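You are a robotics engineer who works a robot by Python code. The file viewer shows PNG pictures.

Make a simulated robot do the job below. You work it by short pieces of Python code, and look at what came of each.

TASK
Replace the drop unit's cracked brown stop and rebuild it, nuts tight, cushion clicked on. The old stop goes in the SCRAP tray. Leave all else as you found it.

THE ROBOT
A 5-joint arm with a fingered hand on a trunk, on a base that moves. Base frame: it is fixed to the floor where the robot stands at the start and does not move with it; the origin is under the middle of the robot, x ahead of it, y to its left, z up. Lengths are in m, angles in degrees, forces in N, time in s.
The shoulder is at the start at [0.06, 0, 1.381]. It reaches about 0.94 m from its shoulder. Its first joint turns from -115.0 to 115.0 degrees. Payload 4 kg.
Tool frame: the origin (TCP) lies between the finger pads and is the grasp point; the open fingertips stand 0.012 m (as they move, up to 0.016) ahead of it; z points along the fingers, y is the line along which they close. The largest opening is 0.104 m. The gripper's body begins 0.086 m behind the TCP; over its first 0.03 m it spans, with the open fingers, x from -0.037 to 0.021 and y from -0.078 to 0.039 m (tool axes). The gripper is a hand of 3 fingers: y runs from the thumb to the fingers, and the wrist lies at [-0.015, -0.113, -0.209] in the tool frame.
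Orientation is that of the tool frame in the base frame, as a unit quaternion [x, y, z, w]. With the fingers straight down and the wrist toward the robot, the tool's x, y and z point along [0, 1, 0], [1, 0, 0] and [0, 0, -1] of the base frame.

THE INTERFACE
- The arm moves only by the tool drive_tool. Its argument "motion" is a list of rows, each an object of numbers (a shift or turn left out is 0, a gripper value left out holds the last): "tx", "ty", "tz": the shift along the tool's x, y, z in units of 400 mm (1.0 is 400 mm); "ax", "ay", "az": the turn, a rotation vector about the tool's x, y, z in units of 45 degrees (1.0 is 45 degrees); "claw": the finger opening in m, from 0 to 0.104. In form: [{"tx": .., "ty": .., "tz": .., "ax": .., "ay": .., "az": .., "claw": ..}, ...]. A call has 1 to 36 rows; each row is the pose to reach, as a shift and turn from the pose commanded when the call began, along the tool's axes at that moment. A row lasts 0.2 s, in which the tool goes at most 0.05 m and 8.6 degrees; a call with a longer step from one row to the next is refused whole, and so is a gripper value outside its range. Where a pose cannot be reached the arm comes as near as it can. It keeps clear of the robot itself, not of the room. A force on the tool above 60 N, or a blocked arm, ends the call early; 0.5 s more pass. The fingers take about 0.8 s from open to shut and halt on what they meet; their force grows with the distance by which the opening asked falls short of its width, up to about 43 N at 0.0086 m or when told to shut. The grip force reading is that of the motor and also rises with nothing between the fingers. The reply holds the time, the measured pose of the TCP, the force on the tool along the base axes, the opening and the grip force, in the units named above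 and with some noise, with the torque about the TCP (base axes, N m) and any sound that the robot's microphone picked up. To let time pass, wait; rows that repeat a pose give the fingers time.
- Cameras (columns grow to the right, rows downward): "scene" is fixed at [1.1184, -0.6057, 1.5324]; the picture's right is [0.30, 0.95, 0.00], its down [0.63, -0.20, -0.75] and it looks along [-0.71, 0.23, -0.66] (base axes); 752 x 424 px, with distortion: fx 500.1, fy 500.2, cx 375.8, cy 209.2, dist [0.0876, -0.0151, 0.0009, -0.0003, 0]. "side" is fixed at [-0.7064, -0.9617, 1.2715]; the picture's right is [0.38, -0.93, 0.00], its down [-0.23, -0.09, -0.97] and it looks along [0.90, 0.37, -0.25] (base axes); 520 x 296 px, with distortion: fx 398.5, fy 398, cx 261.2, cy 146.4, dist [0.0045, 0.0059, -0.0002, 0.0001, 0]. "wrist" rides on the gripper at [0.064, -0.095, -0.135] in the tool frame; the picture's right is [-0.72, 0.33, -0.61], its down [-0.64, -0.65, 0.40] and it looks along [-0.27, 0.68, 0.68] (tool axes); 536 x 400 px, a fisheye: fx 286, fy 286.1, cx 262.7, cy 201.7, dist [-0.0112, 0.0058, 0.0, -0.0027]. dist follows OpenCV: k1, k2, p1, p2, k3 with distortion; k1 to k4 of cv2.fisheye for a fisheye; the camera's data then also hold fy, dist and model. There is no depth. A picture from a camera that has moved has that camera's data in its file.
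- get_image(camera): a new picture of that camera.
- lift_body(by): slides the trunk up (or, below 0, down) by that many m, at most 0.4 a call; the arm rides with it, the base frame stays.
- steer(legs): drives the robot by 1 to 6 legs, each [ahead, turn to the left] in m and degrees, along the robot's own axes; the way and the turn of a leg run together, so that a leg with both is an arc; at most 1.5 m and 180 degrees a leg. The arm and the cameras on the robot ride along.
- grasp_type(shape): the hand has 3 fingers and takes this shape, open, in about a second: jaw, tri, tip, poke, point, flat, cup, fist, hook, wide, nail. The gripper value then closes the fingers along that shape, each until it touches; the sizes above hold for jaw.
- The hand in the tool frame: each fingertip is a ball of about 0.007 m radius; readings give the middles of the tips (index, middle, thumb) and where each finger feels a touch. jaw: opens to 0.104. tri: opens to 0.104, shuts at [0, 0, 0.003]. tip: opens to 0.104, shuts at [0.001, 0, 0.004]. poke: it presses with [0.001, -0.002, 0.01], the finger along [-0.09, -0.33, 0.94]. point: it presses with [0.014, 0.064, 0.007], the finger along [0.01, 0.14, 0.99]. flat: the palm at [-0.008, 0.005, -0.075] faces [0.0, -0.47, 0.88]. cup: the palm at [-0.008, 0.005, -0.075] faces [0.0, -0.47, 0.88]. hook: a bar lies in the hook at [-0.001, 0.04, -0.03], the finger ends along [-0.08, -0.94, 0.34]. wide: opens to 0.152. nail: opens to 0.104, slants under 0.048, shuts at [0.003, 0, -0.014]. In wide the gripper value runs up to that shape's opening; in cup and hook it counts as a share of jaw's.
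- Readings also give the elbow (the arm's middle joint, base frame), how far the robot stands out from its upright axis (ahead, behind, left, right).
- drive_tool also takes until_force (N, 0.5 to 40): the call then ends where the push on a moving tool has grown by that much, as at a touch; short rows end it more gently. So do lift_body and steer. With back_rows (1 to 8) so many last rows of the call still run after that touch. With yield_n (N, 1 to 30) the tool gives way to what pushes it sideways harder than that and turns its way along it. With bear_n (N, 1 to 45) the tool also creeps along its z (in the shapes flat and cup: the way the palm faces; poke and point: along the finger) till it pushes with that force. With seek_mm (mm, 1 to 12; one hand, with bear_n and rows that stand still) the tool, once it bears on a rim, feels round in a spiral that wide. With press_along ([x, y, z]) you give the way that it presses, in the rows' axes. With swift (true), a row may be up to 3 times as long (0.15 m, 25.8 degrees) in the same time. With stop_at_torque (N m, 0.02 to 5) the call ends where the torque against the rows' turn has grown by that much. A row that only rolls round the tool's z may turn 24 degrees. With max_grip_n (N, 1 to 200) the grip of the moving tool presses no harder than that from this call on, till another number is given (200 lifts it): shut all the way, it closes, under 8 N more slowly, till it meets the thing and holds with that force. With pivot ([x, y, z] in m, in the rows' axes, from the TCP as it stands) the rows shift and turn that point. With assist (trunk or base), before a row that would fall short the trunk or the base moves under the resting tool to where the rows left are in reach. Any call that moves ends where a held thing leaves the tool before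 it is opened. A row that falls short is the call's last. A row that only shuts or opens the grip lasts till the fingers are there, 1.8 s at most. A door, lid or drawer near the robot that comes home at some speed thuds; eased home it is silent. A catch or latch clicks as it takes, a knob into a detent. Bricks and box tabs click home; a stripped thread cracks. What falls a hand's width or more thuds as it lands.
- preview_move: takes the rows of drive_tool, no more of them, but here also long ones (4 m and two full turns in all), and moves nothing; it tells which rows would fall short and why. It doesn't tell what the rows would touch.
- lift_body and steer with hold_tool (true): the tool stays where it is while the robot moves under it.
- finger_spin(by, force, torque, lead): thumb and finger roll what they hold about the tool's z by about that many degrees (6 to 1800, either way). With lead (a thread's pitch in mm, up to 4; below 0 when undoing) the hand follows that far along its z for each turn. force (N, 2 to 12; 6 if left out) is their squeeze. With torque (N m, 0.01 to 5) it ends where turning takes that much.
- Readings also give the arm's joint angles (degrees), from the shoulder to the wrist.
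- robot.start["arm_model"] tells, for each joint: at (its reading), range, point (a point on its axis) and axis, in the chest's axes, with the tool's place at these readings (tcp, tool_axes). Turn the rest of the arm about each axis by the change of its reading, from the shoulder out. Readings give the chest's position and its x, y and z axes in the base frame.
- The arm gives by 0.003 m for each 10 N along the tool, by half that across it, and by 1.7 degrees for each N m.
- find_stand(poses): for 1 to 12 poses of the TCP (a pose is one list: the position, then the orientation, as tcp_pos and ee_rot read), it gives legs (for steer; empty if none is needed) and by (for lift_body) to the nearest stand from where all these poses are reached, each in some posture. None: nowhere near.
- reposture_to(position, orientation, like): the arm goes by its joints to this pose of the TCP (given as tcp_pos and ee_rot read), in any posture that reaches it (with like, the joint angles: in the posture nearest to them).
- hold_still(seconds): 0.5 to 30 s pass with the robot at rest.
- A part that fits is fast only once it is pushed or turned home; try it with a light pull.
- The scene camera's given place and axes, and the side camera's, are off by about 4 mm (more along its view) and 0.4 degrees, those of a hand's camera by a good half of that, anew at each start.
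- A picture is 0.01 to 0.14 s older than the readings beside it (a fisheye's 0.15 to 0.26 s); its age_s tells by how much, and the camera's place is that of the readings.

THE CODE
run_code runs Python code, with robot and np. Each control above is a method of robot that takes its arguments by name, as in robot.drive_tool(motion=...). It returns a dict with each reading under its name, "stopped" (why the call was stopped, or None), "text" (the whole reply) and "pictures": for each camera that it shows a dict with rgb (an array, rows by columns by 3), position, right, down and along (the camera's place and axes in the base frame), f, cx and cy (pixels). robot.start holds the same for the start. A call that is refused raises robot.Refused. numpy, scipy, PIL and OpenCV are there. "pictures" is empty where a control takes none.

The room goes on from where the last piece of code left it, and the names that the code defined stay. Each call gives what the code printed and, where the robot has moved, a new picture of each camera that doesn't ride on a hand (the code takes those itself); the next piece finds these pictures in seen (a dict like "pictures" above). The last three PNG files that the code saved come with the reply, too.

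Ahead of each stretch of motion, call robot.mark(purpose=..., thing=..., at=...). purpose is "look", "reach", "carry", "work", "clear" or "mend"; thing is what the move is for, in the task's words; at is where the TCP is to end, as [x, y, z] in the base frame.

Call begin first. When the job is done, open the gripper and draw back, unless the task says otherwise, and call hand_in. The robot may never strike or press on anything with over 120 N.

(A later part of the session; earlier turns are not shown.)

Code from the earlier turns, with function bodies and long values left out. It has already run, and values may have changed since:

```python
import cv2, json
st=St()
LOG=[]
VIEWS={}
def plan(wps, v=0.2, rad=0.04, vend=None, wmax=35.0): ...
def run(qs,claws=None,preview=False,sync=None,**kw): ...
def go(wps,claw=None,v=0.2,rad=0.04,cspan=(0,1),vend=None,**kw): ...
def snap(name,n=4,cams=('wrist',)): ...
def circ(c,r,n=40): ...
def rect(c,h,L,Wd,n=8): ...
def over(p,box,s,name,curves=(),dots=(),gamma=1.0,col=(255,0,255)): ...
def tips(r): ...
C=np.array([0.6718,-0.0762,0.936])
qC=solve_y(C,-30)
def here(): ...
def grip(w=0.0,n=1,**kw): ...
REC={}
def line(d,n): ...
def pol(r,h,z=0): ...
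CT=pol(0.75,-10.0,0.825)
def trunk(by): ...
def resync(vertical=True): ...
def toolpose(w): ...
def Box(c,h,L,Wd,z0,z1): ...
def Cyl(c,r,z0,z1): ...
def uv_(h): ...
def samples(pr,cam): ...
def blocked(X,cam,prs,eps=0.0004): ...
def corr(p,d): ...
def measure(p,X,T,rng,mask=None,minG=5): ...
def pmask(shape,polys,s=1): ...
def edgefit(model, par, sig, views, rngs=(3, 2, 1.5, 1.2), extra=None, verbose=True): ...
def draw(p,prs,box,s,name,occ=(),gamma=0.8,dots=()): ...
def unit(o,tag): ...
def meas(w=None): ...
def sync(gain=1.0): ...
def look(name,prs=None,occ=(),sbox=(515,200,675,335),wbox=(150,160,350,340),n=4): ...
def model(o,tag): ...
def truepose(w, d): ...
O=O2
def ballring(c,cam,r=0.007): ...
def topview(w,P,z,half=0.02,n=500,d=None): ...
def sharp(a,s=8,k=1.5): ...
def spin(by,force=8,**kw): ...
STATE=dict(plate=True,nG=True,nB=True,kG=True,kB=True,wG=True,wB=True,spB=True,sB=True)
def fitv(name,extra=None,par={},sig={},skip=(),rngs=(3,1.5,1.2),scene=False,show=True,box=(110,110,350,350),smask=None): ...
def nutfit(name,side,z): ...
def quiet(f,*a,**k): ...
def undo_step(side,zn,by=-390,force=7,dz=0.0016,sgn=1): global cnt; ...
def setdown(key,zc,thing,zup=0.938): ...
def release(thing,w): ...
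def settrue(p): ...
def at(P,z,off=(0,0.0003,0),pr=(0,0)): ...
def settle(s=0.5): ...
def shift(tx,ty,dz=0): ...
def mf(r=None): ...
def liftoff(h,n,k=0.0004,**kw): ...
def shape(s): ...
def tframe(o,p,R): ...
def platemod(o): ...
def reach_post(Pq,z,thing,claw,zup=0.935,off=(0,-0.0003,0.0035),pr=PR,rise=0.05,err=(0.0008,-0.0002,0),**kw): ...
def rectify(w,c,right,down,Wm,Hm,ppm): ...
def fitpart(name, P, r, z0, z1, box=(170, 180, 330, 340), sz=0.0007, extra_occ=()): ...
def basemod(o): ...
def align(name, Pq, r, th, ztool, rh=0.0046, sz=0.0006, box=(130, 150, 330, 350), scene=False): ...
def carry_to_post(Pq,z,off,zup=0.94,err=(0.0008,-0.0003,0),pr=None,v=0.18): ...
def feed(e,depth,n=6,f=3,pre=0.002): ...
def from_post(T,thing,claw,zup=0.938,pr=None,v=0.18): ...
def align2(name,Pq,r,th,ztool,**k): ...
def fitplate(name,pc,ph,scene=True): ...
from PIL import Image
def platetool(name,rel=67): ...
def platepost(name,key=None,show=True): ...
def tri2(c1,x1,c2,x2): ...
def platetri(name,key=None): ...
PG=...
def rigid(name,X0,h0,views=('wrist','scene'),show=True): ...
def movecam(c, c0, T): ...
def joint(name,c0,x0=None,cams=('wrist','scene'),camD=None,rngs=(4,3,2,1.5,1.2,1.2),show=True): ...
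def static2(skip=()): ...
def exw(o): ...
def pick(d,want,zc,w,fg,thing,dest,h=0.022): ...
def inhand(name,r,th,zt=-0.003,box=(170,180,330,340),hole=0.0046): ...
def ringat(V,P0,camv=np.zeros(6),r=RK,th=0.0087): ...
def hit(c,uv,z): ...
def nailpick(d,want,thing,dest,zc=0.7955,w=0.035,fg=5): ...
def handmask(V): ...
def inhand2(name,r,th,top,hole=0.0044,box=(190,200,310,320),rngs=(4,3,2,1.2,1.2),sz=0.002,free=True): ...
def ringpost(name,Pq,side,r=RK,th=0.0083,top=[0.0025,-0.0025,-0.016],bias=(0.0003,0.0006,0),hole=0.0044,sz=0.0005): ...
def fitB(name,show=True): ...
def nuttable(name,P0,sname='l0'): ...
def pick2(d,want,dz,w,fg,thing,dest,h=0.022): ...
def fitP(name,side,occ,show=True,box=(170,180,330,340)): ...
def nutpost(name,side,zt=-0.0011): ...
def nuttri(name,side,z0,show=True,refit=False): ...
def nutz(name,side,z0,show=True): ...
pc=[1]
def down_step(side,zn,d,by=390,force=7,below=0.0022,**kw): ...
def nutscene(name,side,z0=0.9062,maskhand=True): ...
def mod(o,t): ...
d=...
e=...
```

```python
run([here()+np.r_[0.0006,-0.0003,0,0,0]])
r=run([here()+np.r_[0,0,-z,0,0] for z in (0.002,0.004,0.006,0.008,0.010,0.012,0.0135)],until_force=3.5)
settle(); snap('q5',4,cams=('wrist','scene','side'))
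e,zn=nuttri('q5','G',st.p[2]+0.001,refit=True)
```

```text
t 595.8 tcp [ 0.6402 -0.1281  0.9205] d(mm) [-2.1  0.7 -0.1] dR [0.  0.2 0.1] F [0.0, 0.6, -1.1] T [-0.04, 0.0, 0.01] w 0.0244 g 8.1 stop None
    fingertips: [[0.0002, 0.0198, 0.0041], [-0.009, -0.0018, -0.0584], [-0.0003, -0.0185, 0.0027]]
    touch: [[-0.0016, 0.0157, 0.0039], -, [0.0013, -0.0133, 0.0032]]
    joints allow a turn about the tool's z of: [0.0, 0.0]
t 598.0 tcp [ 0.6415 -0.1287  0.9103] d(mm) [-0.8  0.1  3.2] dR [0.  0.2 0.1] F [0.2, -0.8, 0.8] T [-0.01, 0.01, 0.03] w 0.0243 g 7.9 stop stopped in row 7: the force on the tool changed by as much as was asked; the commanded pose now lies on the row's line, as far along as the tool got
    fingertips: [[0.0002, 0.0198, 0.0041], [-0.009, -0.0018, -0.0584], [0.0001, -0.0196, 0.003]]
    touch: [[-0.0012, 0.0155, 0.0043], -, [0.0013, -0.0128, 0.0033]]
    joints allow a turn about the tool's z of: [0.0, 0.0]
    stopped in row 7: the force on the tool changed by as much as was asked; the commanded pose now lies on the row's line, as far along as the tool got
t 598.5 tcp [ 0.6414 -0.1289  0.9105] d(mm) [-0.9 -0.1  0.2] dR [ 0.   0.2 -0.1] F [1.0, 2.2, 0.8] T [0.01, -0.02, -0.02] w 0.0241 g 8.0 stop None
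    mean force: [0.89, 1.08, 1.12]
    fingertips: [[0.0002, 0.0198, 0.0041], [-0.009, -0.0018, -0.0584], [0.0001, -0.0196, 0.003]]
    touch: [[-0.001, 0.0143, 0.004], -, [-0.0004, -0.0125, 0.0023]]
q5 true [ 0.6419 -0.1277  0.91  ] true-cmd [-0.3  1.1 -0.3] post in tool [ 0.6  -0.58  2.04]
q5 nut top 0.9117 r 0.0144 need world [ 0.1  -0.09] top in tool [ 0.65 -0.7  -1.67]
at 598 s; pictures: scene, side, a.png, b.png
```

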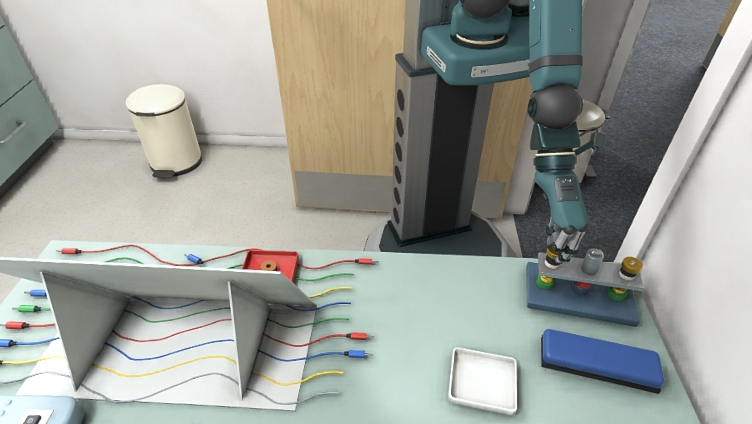

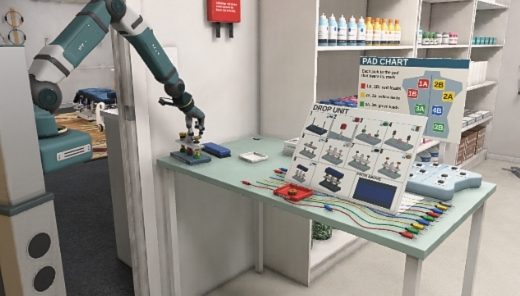

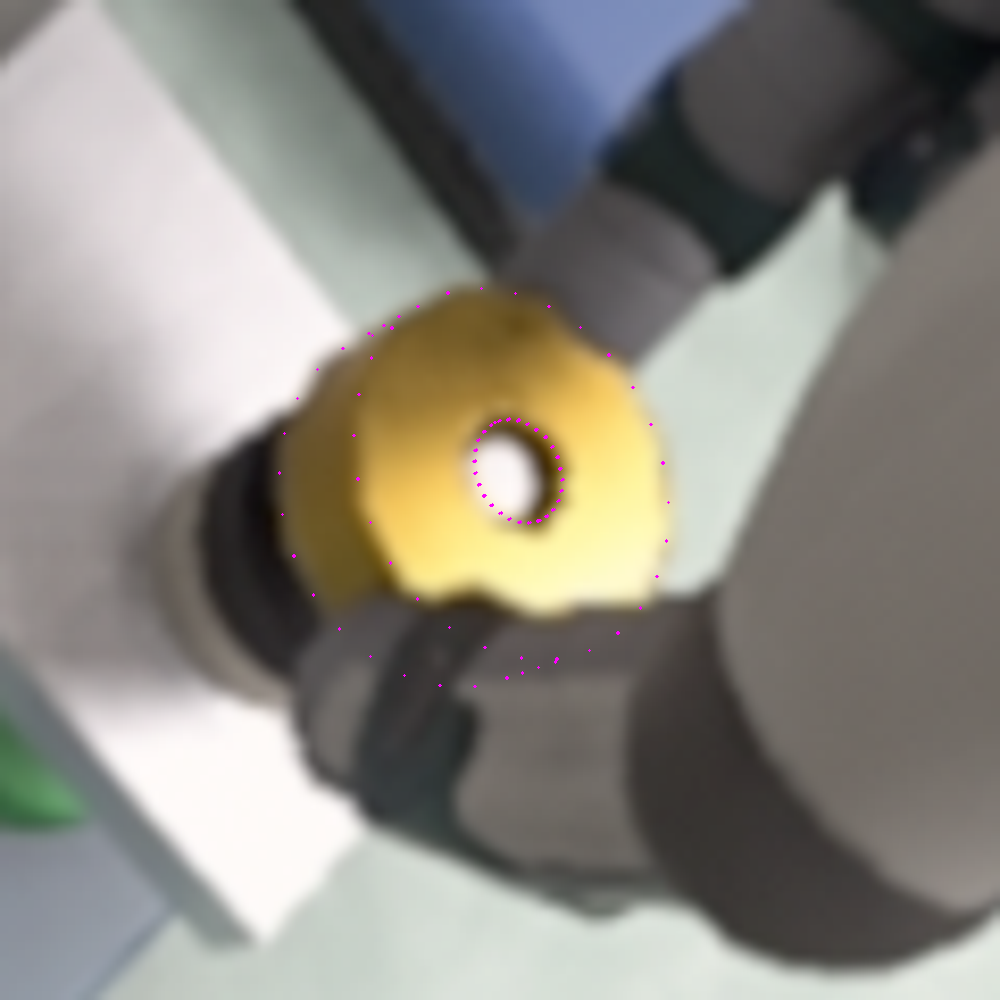

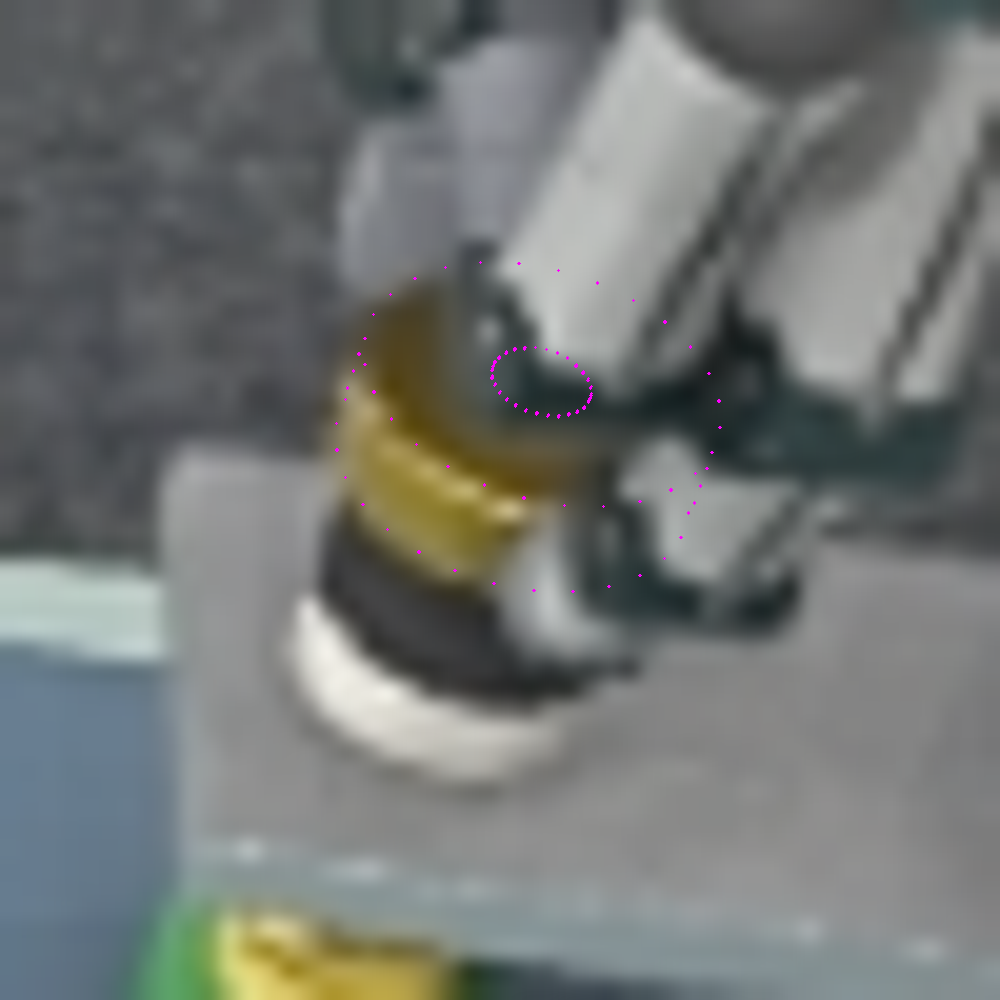

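```python
robot.mark(purpose='work',thing='nut',at=[PG[0],PG[1],0.904])
run([shift(0.0005,-0.0004,-0.0007)])
r=spin(390,7); nm='p%d'%pc[0]; pc[0]+=1
snap(nm,4,cams=('wrist','scene','side')); zn,d=nutz(nm,'G',0.9098)
```

```text
t 598.9 tcp [ 0.6411 -0.1286  0.9102] d(mm) [-0.9 -0.4  0.6] dR [ 0.   0.  -0.1] F [2.2, 0.9, 2.1] T [0.0, -0.01, 0.0] w 0.024 g 8.0 stop None
    fingertips: [[0.0002, 0.0198, 0.0041], [-0.009, -0.0018, -0.0584], [-0.0004, -0.0184, 0.0027]]
    touch: [[-0.0015, 0.0159, 0.0045], -, [0.0005, -0.0127, 0.002]]
    joints allow a turn about the tool's z of: [0.0, 0.0]
t 621.3 tcp [ 0.6404 -0.1276  0.9078] d(mm) [-1.6  0.6 -1.8] dR [ 0.   0.2 -0.1] F [-0.4, 0.4, 0.5] T [0.0, -0.01, 0.0] w 0.0256 g 0.0 stop None
    fingertips: [[0.0075, 0.0231, 0.0045], [-0.0091, -0.002, -0.0517], [-0.0083, -0.0195, 0.0039]]
    fingers rolled: 393.0
    strokes: 11
p4 nut top 0.9096 tcp [ 0.6407 -0.1277  0.909 ] post in tool [0.94 0.58]
at 621 s; pictures: scene, side, a.png
```

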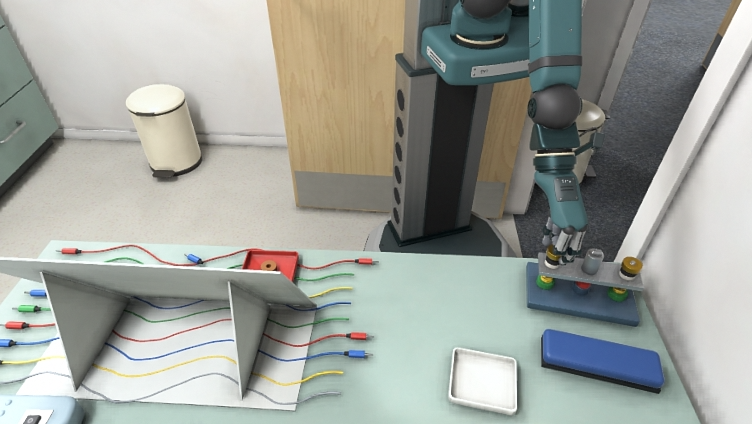

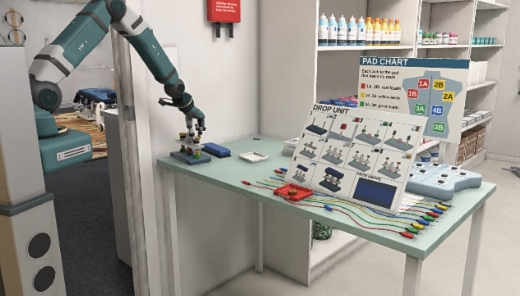

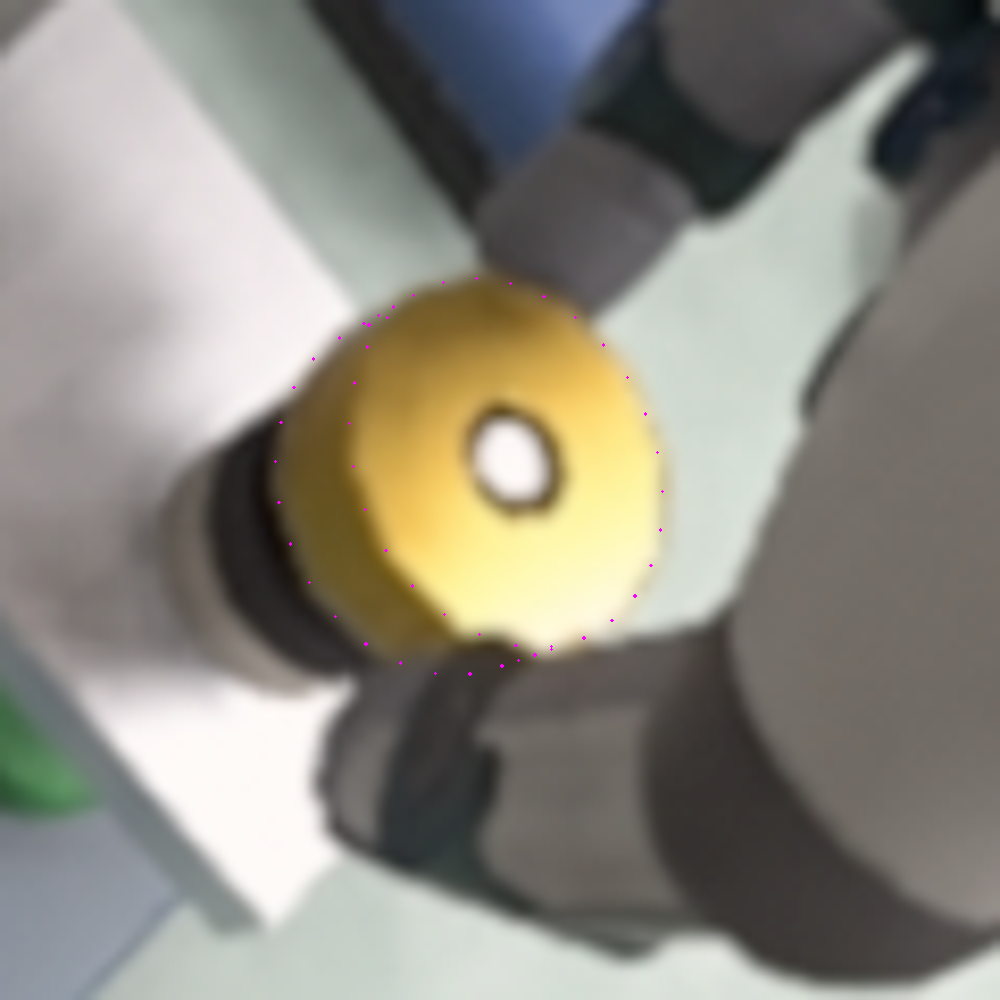

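```python
z0=zn; zn,d=down_step('G',zn,d,force=7,below=0.0026)
if z0-zn>0.0009 and not st.r['stopped']:
    zn,d=down_step('G',zn,d,force=8,below=0.0028)
print(st.r['text'].split('chest axes')[-1].split('\n',1)[-1])
```

```text
t 646.4 tcp [ 0.6411 -0.1267  0.9076] d(mm) [-1.1  0.6  0. ] dR [ 0.   0.2 -0. ] F [0.1, -0.6, 0.9] T [0.02, 0.0, -0.05] w 0.0329 g 0.1 stop None
    mean force: [0.38, -0.16, 0.16]
    fingertips: [[0.0067, 0.0239, 0.0035], [-0.009, -0.0046, -0.0507], [-0.0073, -0.0219, 0.0035]]
    fingers rolled: 393.0
    strokes: 11
p5 nut top 0.9079 tcp [ 0.6412 -0.1265  0.9071] post in tool [-0.34  0.45]
t 671.7 tcp [ 0.6419 -0.1266  0.9046] d(mm) [-0.3  0.7 -1. ] dR [ 0.   0.2 -0. ] F [-0.2, 0.8, -0.1] T [0.0, -0.01, 0.01] w 0.032 g 0.2 stop None
    mean force: [0.39, -0.23, 0.1]
    fingertips: [[0.0056, 0.0238, 0.0043], [-0.0076, -0.0027, -0.0509], [-0.0059, -0.0219, 0.0031]]
    fingers rolled: 394.0
    strokes: 11
p6 nut top 0.9062 tcp [ 0.6408 -0.1263  0.905 ] post in tool [-0.41  0.82]
fingers rolled: 394.0
strokes: 11
at 672 s; pictures: scene, side, a.png
```

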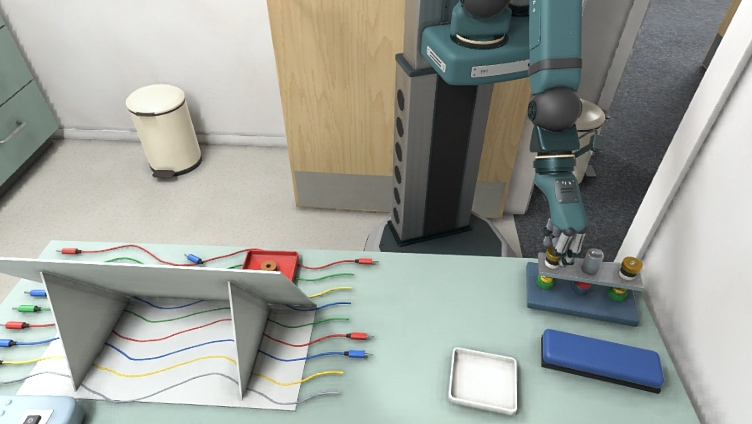

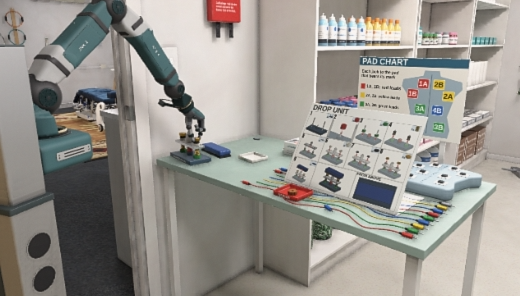

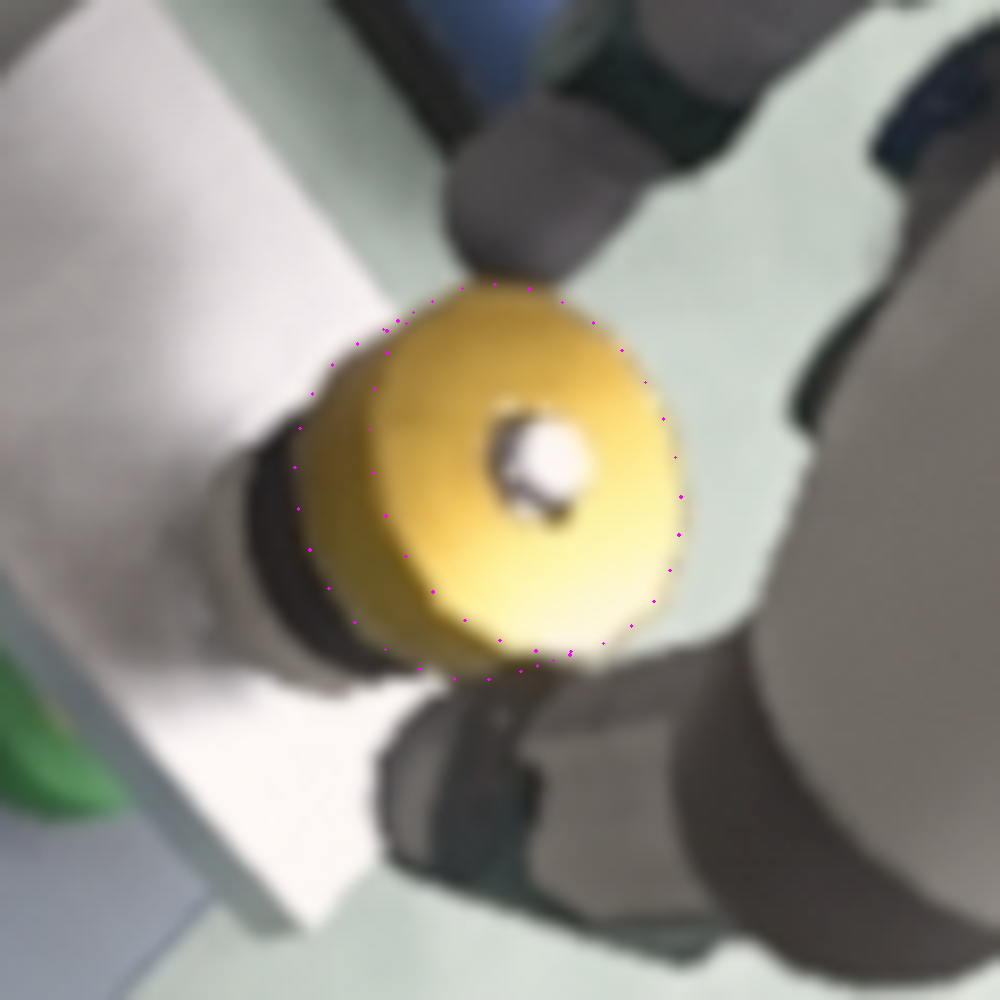

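```python
zn,d=down_step('G',zn,d,force=10,below=0.0026)
print(st.r['text'].split('chest axes')[-1].split('\n',1)[-1])
ims=[cv2.resize(np.clip(VIEWS[k]['wrist']['rgb'],0,255).astype(np.uint8)[222:292,208:280],None,fx=8,fy=8,interpolation=cv2.INTER_CUBIC) for k in('n2','p6','p7')]
Image.fromarray(np.hstack(ims)).save('c.png')
```

```text
t 681.4 tcp [ 0.6412 -0.1274  0.9037] d(mm) [-1.  -0.1 -0.7] dR [0.  0.2 0.1] F [0.4, 0.3, 0.6] T [-0.01, 0.01, 0.01] w 0.0355 g 0.0 stop it turns too hard, or the strokes slip, at about 0.24 N m
    mean force: [0.38, 0.02, 0.22]
    fingertips: [[-0.0003, 0.025, 0.0038], [-0.0092, -0.0037, -0.0504], [0.0015, -0.0228, 0.0013]]
    fingers rolled: 99.0
    strokes: 3
    stopped: it turns too hard, or the strokes slip, at about 0.24 N m
p7 nut top 0.9063 tcp [ 0.6411 -0.1262  0.9035] post in tool [-0.63  0.54]
fingers rolled: 99.0
strokes: 3
stopped: it turns too hard, or the strokes slip, at about 0.24 N m
at 681 s; pictures: scene, side, a.png, c.png
```

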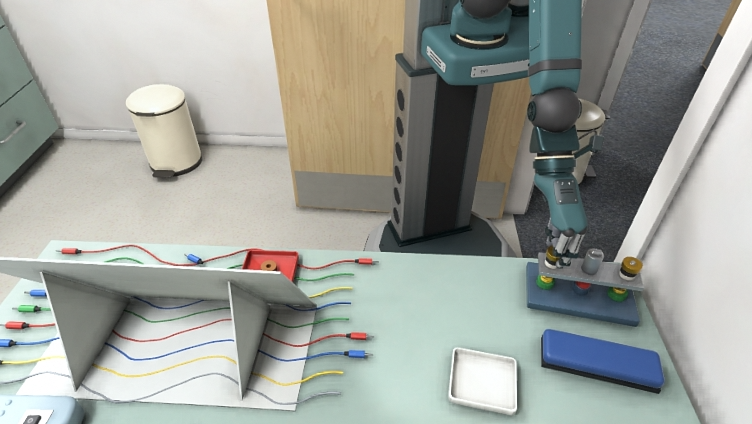

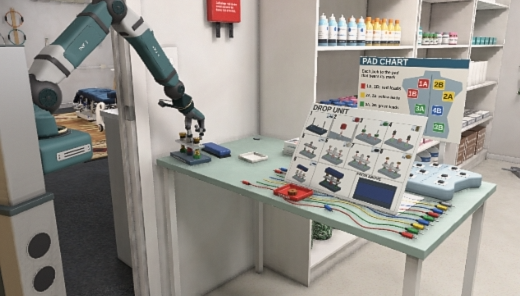

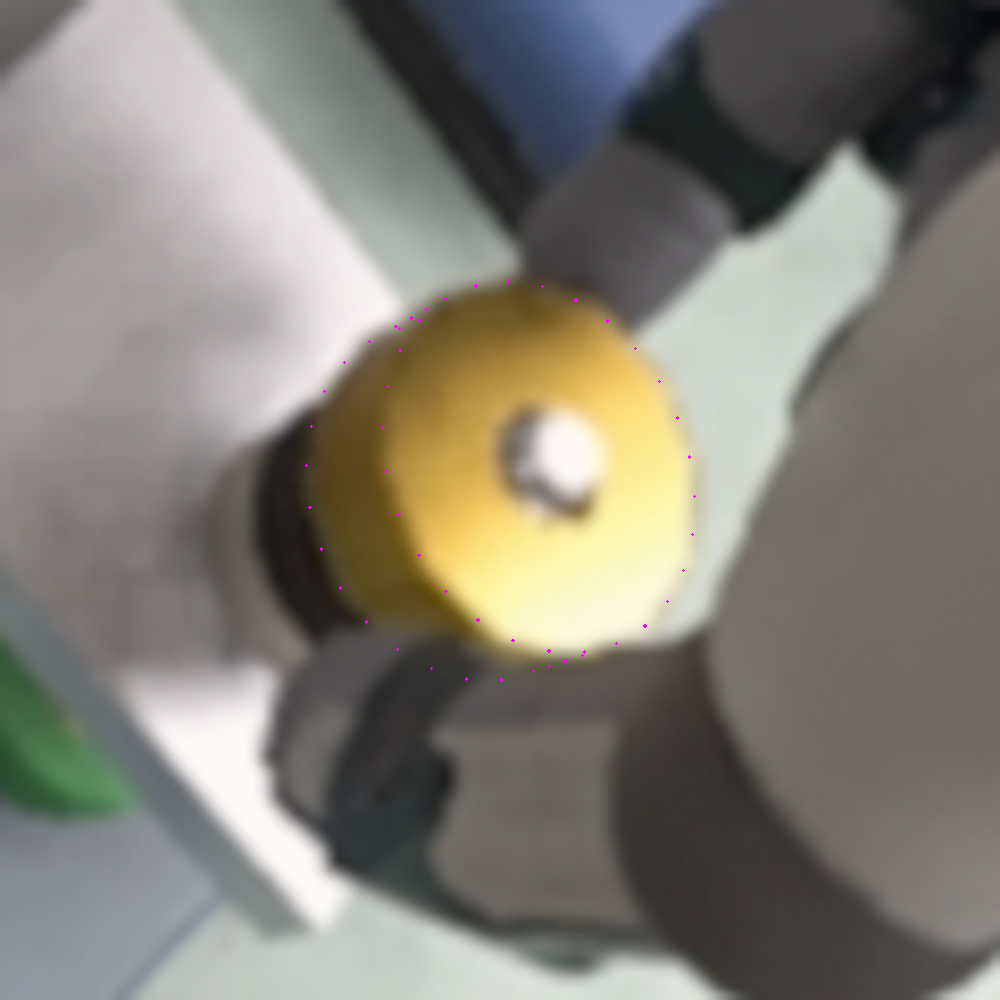

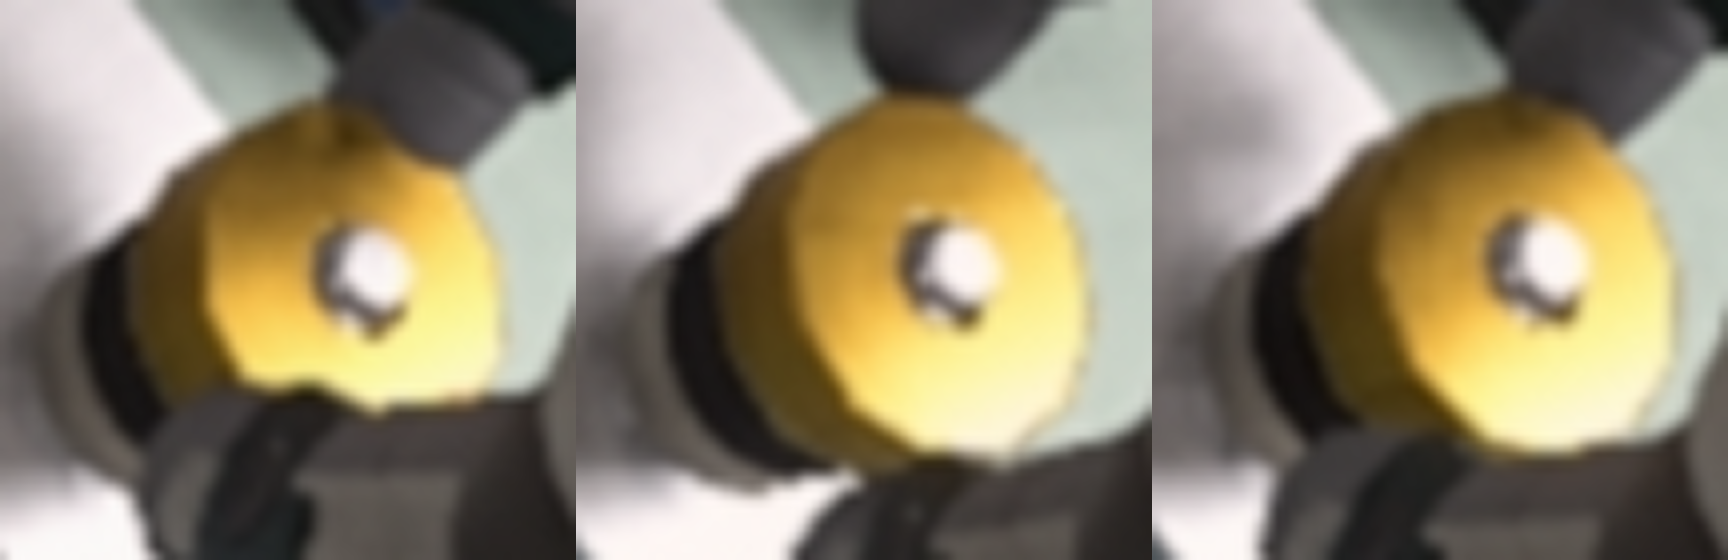

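```python
STATE['nG']=True
for r in LOG:
    for l in r['text'].split('\n'):
        if any(w in l.lower() for w in('sound','hear','microph')): print(r['t'],l)
print(qC,C,CT)
for k in('cushion_on','cushion_table'):
    v=REC[k]; print(k,v[0] if not isinstance(v,dict) else '',type(v)); 
    for x in (v if isinstance(v,tuple) else [v]):
        if isinstance(x,dict) and 'text' in x: print(x['text'])
for r in LOG:
    if r['t']<21: print(r['t'],r['tcp_pos'],r['ee_rot'],r['wrist_force'],r['gripper_width'],r['grasp_force'],r.get('touch'))
ims=[np.clip(VIEWS[k]['wrist']['rgb'],0,255).astype(np.uint8)[100:400,60:400] for k in('v3','v4','v6')]
Image.fromarray(cv2.resize(np.hstack(ims),None,fx=1.9,fy=1.9,interpolation=cv2.INTER_CUBIC)).save('c.png')
ims=[np.clip(VIEWS[k]['scene']['rgb'],0,255).astype(np.uint8)[195:335,520:690] for k in('start','v3','v4')]
Image.fromarray(cv2.resize(np.hstack(ims),None,fx=3.8,fy=3.8,interpolation=cv2.INTER_CUBIC)).save('d.png')
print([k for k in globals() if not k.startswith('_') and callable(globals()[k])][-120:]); print({k:np.round(v,4) for k,v in O.items()})
```

```text
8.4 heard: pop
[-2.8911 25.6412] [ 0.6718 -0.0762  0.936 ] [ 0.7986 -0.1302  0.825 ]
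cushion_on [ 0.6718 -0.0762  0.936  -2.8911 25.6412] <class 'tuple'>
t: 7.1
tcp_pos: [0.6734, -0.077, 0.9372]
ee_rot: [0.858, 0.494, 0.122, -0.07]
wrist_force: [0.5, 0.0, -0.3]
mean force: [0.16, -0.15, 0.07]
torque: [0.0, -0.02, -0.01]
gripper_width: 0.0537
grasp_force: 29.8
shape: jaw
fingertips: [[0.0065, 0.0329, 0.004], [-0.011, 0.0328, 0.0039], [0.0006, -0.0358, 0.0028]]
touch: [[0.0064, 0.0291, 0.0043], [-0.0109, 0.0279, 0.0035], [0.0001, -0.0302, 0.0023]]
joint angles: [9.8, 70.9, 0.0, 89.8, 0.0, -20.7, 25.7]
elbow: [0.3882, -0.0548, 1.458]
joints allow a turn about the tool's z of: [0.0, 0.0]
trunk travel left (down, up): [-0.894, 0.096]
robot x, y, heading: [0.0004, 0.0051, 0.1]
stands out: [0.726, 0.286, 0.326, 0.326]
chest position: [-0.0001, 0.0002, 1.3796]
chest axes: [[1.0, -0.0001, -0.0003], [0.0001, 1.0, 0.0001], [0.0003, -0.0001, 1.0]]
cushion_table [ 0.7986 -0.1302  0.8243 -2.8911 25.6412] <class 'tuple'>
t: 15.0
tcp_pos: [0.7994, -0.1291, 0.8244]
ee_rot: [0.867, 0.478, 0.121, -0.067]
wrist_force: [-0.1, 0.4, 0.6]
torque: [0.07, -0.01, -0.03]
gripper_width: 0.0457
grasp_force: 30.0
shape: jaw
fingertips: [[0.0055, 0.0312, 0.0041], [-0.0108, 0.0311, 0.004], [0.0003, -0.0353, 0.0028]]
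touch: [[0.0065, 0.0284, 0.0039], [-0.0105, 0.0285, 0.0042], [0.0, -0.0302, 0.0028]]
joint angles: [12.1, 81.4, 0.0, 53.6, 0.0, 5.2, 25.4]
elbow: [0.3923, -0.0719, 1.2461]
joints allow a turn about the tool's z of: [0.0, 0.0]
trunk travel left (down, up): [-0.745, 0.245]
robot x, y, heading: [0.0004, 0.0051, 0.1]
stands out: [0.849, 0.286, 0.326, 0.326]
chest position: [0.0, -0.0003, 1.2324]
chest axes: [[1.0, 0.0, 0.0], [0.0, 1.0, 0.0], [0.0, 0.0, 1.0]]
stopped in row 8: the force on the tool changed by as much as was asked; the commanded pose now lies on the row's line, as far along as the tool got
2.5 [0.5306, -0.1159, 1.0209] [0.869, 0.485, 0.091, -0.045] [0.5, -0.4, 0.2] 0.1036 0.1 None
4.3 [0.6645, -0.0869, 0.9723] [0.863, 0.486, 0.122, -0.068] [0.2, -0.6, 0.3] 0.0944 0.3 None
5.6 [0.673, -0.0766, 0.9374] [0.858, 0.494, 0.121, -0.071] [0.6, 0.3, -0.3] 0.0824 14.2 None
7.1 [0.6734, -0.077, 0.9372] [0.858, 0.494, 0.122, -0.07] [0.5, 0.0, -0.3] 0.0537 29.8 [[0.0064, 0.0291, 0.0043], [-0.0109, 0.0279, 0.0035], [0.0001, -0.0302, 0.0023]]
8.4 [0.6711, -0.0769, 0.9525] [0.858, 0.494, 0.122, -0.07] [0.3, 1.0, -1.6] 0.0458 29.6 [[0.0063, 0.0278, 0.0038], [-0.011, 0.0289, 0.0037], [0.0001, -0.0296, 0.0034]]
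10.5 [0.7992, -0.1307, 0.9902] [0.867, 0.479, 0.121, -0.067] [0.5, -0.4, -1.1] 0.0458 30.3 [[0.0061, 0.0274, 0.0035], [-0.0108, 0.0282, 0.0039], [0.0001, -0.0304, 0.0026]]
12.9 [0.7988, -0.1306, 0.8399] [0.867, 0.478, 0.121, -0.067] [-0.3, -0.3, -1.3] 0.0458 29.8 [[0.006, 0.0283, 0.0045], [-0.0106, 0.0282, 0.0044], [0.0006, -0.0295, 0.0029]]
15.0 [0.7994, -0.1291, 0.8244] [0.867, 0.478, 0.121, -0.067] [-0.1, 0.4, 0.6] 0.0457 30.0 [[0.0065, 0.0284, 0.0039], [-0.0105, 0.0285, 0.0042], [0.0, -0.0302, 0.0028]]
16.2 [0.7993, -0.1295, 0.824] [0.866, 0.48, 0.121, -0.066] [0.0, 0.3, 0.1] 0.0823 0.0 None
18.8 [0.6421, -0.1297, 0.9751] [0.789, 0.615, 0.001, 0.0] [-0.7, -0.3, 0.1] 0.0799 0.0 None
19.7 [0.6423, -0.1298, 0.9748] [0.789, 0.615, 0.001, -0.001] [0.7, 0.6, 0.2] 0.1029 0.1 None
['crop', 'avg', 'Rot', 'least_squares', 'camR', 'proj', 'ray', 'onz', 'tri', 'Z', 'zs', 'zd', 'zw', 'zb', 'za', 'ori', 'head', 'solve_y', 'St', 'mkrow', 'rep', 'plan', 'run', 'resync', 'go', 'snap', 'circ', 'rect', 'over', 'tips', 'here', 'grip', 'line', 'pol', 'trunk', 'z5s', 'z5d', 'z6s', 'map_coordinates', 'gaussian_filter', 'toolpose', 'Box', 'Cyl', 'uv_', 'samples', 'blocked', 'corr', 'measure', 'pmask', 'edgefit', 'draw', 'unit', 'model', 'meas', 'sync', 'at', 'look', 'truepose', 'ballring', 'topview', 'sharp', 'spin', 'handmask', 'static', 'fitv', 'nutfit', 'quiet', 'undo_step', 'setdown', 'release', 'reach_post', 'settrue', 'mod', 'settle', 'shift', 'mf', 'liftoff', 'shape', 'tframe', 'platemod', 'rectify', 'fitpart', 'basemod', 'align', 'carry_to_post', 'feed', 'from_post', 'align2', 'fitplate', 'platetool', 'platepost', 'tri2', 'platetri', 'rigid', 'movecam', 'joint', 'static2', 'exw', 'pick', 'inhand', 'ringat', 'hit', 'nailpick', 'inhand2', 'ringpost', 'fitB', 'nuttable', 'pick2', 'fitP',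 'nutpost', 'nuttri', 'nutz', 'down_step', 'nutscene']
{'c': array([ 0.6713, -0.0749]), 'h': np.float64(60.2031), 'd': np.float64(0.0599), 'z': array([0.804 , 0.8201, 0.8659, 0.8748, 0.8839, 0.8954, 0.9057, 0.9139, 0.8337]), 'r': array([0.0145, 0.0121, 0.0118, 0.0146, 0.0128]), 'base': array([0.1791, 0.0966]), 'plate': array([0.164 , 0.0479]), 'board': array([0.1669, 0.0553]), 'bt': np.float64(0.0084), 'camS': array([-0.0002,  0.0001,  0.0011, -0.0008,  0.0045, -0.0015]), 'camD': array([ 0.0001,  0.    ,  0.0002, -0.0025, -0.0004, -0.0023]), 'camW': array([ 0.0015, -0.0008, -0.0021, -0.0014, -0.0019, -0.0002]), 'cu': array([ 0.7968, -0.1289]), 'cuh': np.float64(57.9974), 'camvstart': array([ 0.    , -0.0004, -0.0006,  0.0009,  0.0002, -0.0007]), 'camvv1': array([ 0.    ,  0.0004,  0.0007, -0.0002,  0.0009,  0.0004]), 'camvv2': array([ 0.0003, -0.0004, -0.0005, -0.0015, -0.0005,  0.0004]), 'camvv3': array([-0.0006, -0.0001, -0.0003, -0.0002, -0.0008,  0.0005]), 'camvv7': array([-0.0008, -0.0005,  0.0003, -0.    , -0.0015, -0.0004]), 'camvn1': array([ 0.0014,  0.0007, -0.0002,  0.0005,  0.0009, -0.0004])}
at 681 s; pictures: c.png, d.png
```

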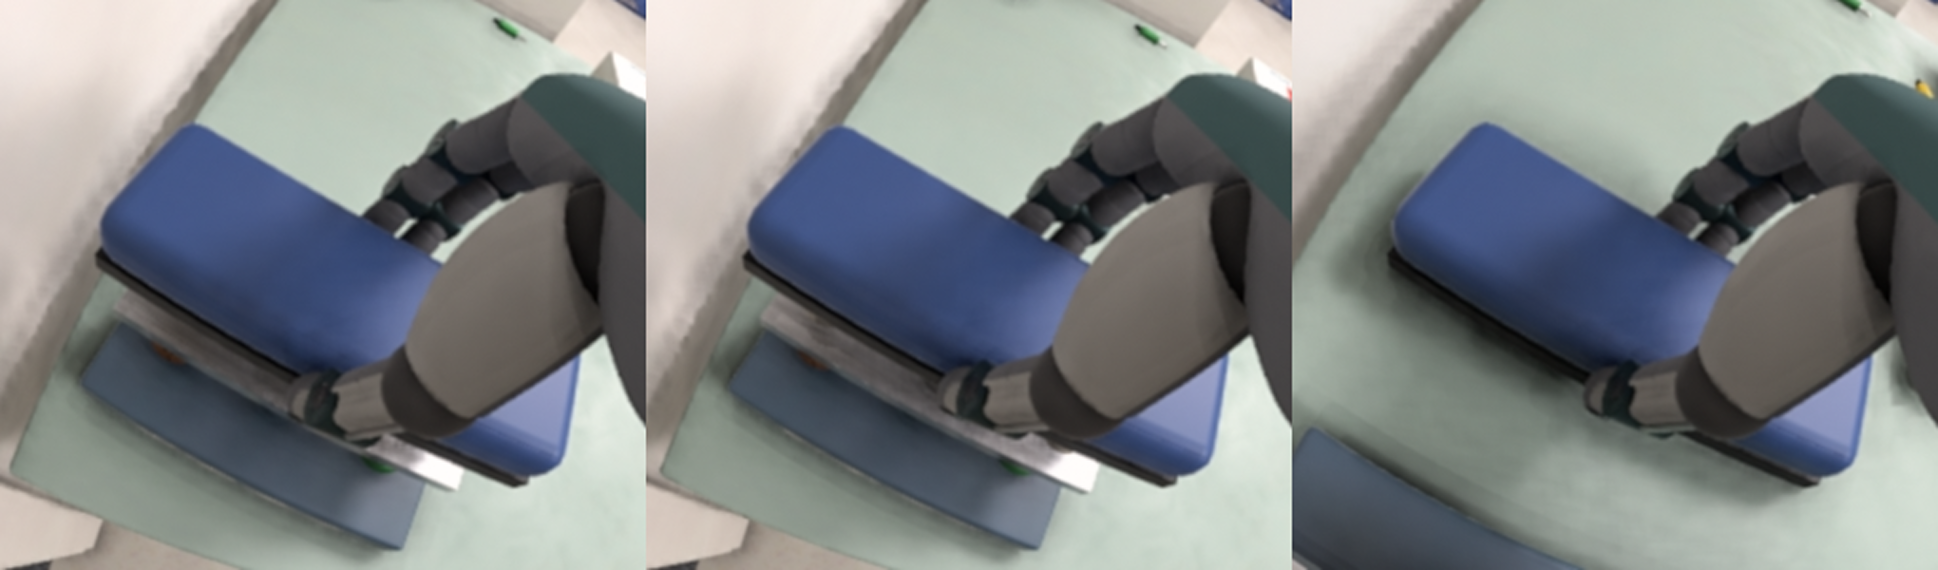

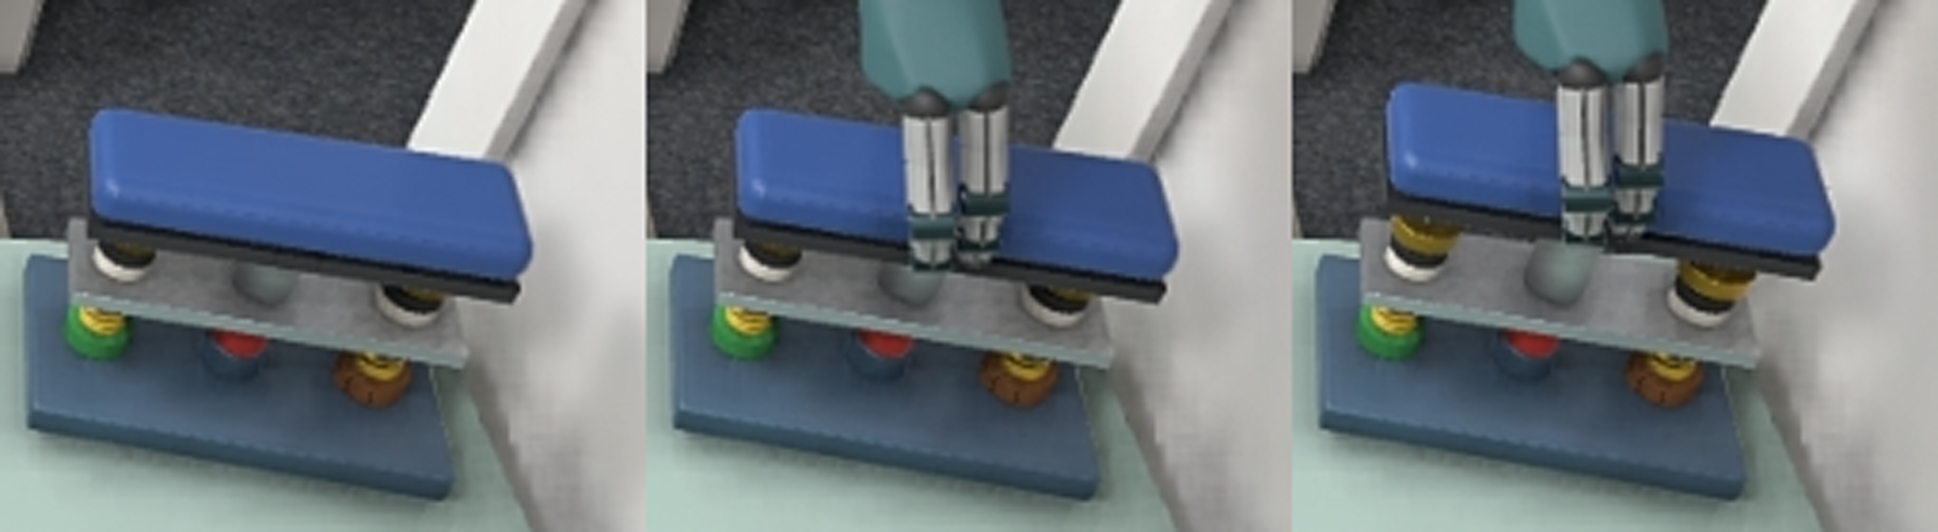

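```python
T=np.r_[0.7986,-0.1302,0.862]+np.array([0.0008,0.0,0])
robot.mark(purpose='reach',thing='cushion',at=[0.7992,-0.1298,0.8243])
p=st.p.copy()
go([(np.r_[p[:2],0.936],st.pr),(np.r_[0.72,-0.129,0.936],qC*0.55),(np.r_[T[:2],0.90],qC),(T,qC)],rad=[0.014,0.04,0.03],v=0.18,claw=0.06,cspan=(0,0.7))
shape('jaw')
settle(0.5); look('c0',sbox=(520,280,700,420),wbox=(60,100,400,400))
```

```text
t 683.8 tcp [ 0.7984 -0.1296  0.8596] d(mm) [-1.   0.6 -2.4] dR [0.1 0.1 0.2] F [1.2, -0.4, -0.3] T [-0.03, 0.02, -0.03] w 0.06 g 0.1 stop None
    fingertips: [[-0.0003, 0.037, 0.0037], [-0.0092, -0.0036, -0.047], [-0.0001, -0.0378, 0.0038]]
    joints allow a turn about the tool's z of: [0.0, 0.0]
t 684.7 tcp [ 0.7981 -0.1296  0.8598] d(mm) [-1.3  0.6 -2.2] dR [0.1 0.1 0.3] F [-0.1, 0.0, -0.2] T [-0.02, 0.01, 0.01] w 0.1014 g 0.1 stop None
    fingertips: [[0.0064, 0.0582, 0.0034], [-0.0107, 0.0531, 0.004], [-0.0001, -0.0591, 0.0018]]
t 685.2 tcp [ 0.7981 -0.1296  0.8598] d(mm) [-1.3  0.6 -2.2] dR [0.1 0.1 0.3] F [-0.5, -0.3, -0.2] T [-0.02, 0.0, 0.01] w 0.0994 g 0.1 stop None
    mean force: [-0.08, -0.03, -0.18]
    fingertips: [[0.0064, 0.0582, 0.0034], [-0.0107, 0.0592, 0.0036], [-0.0001, -0.0591, 0.0018]]
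cam-derived tcp [ 0.7983 -0.1291  0.8593]
at 685 s; pictures: scene, side, a.png, b.png
```

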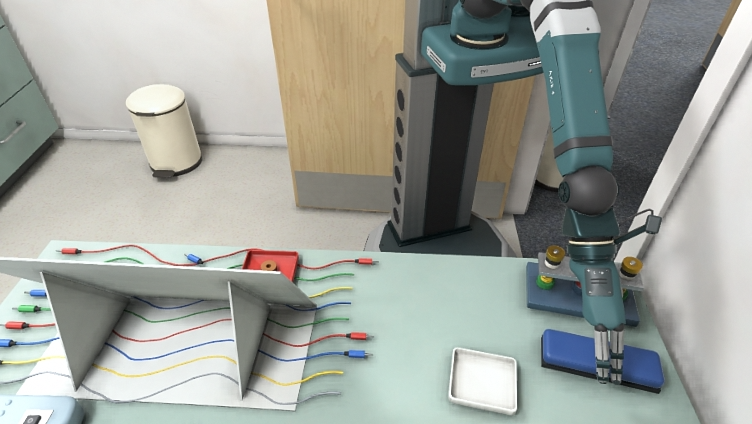

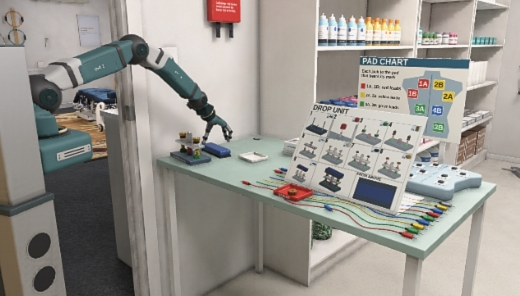

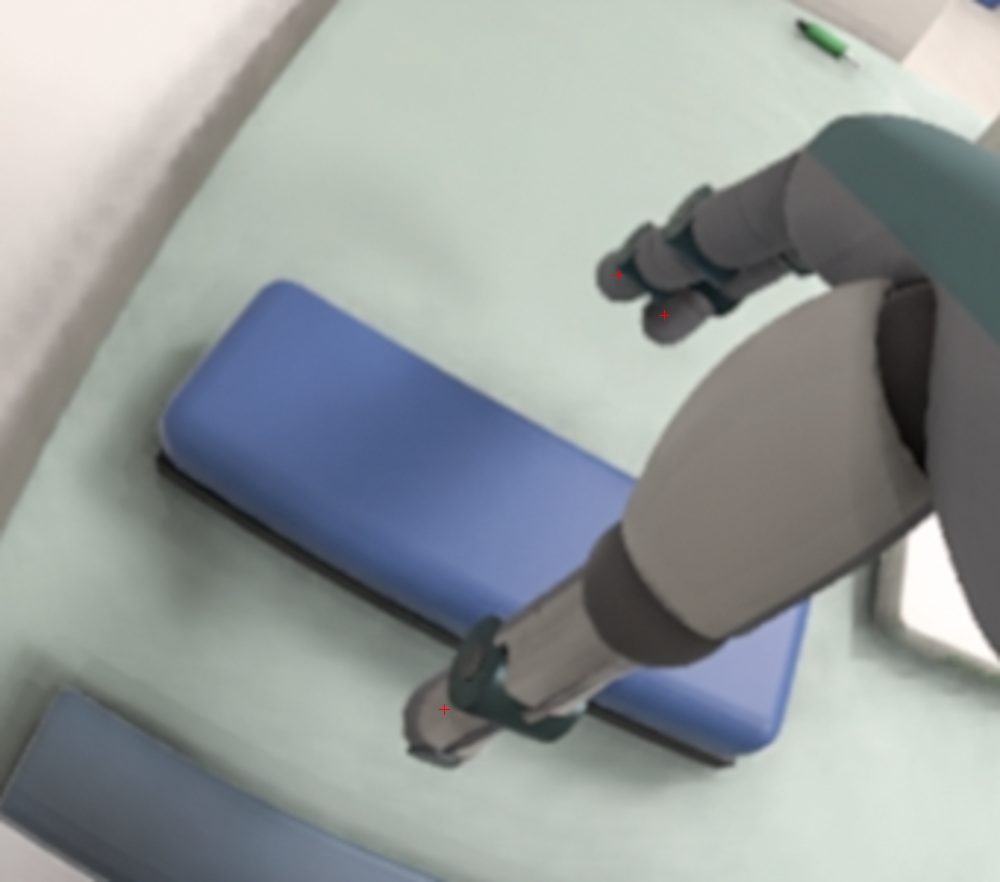

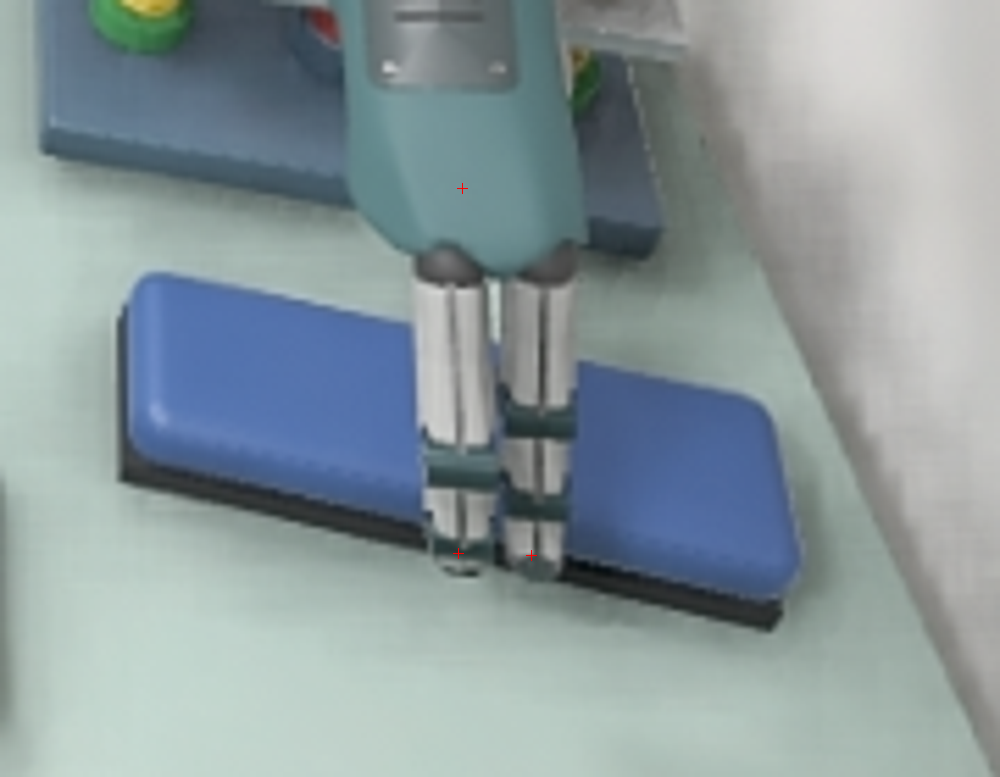

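```python
settrue([0.7982,-0.1294,0.8598])
go([np.r_[0.7988,-0.1296,0.8240]],v=0.12,claw=0.08)
grip(0,max_grip_n=30); print(mf())
robot.mark(purpose='carry',thing='cushion',at=[0.6728,-0.0765,0.937])
liftoff(0.03,3)
snap('c1',4,cams=('wrist','scene','side'))
def overlay(a,b,cam='wrist',box=(90,140,390,380),k=4):
    A,B=[cv2.cvtColor(np.clip(VIEWS[n][cam]['rgb'],0,255).astype(np.uint8)[box[1]:box[3],box[0]:box[2]],cv2.COLOR_RGB2GRAY) for n in(a,b)]
    Image.fromarray(cv2.resize(np.dstack([A,B,B]),None,fx=k,fy=k,interpolation=cv2.INTER_CUBIC)).save('c.png')
overlay('v4','c1')
```

```text
t 686.3 tcp [ 0.7989 -0.1291  0.8248] d(mm) [0.1 0.5 0.8] dR [0.1 0.1 0.2] F [0.2, 0.0, 0.2] T [0.03, 0.02, -0.01] w 0.0829 g 0.1 stop None
    fingertips: [[0.0059, 0.0481, 0.0057], [-0.0105, 0.0493, 0.0039], [0.0, -0.046, 0.0027]]
    joints allow a turn about the tool's z of: [0.0, 0.0]
t 688.0 tcp [ 0.7989 -0.1293  0.825 ] d(mm) [0.1 0.3 1. ] dR [0.1 0.1 0.2] F [0.3, 0.8, 0.0] T [-0.03, 0.01, 0.0] w 0.0576 g 9.6 stop None
    mean force: [0.11, -0.04, -0.14]
    fingertips: [[0.0068, 0.0323, 0.0039], [-0.0107, 0.034, 0.0044], [-0.0004, -0.0403, 0.0033]]
    touch: [[0.0064, 0.0262, 0.0037], -, [-0.0002, -0.0313, 0.0029]]
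    joints allow a turn about the tool's z of: [0.0, 0.0]
[ 0.11 -0.04 -0.14]
t 689.0 tcp [ 0.7978 -0.1306  0.856 ] d(mm) [-1. -1.  2.] dR [-0.   0.1  0.1] F [0.0, -0.2, -0.8] T [0.04, -0.02, -0.01] w 0.0451 g 30.0 stop None
    fingertips: [[0.006, 0.0296, 0.0042], [-0.0109, 0.0313, 0.0044], [0.0005, -0.0358, 0.0026]]
    touch: [[0.0054, 0.0254, 0.0045], [-0.0106, 0.0255, 0.0035], [-0.0001, -0.0317, 0.0034]]
    joints allow a turn about the tool's z of: [0.0, 0.0]
at 689 s; pictures: scene, side, c.png
```

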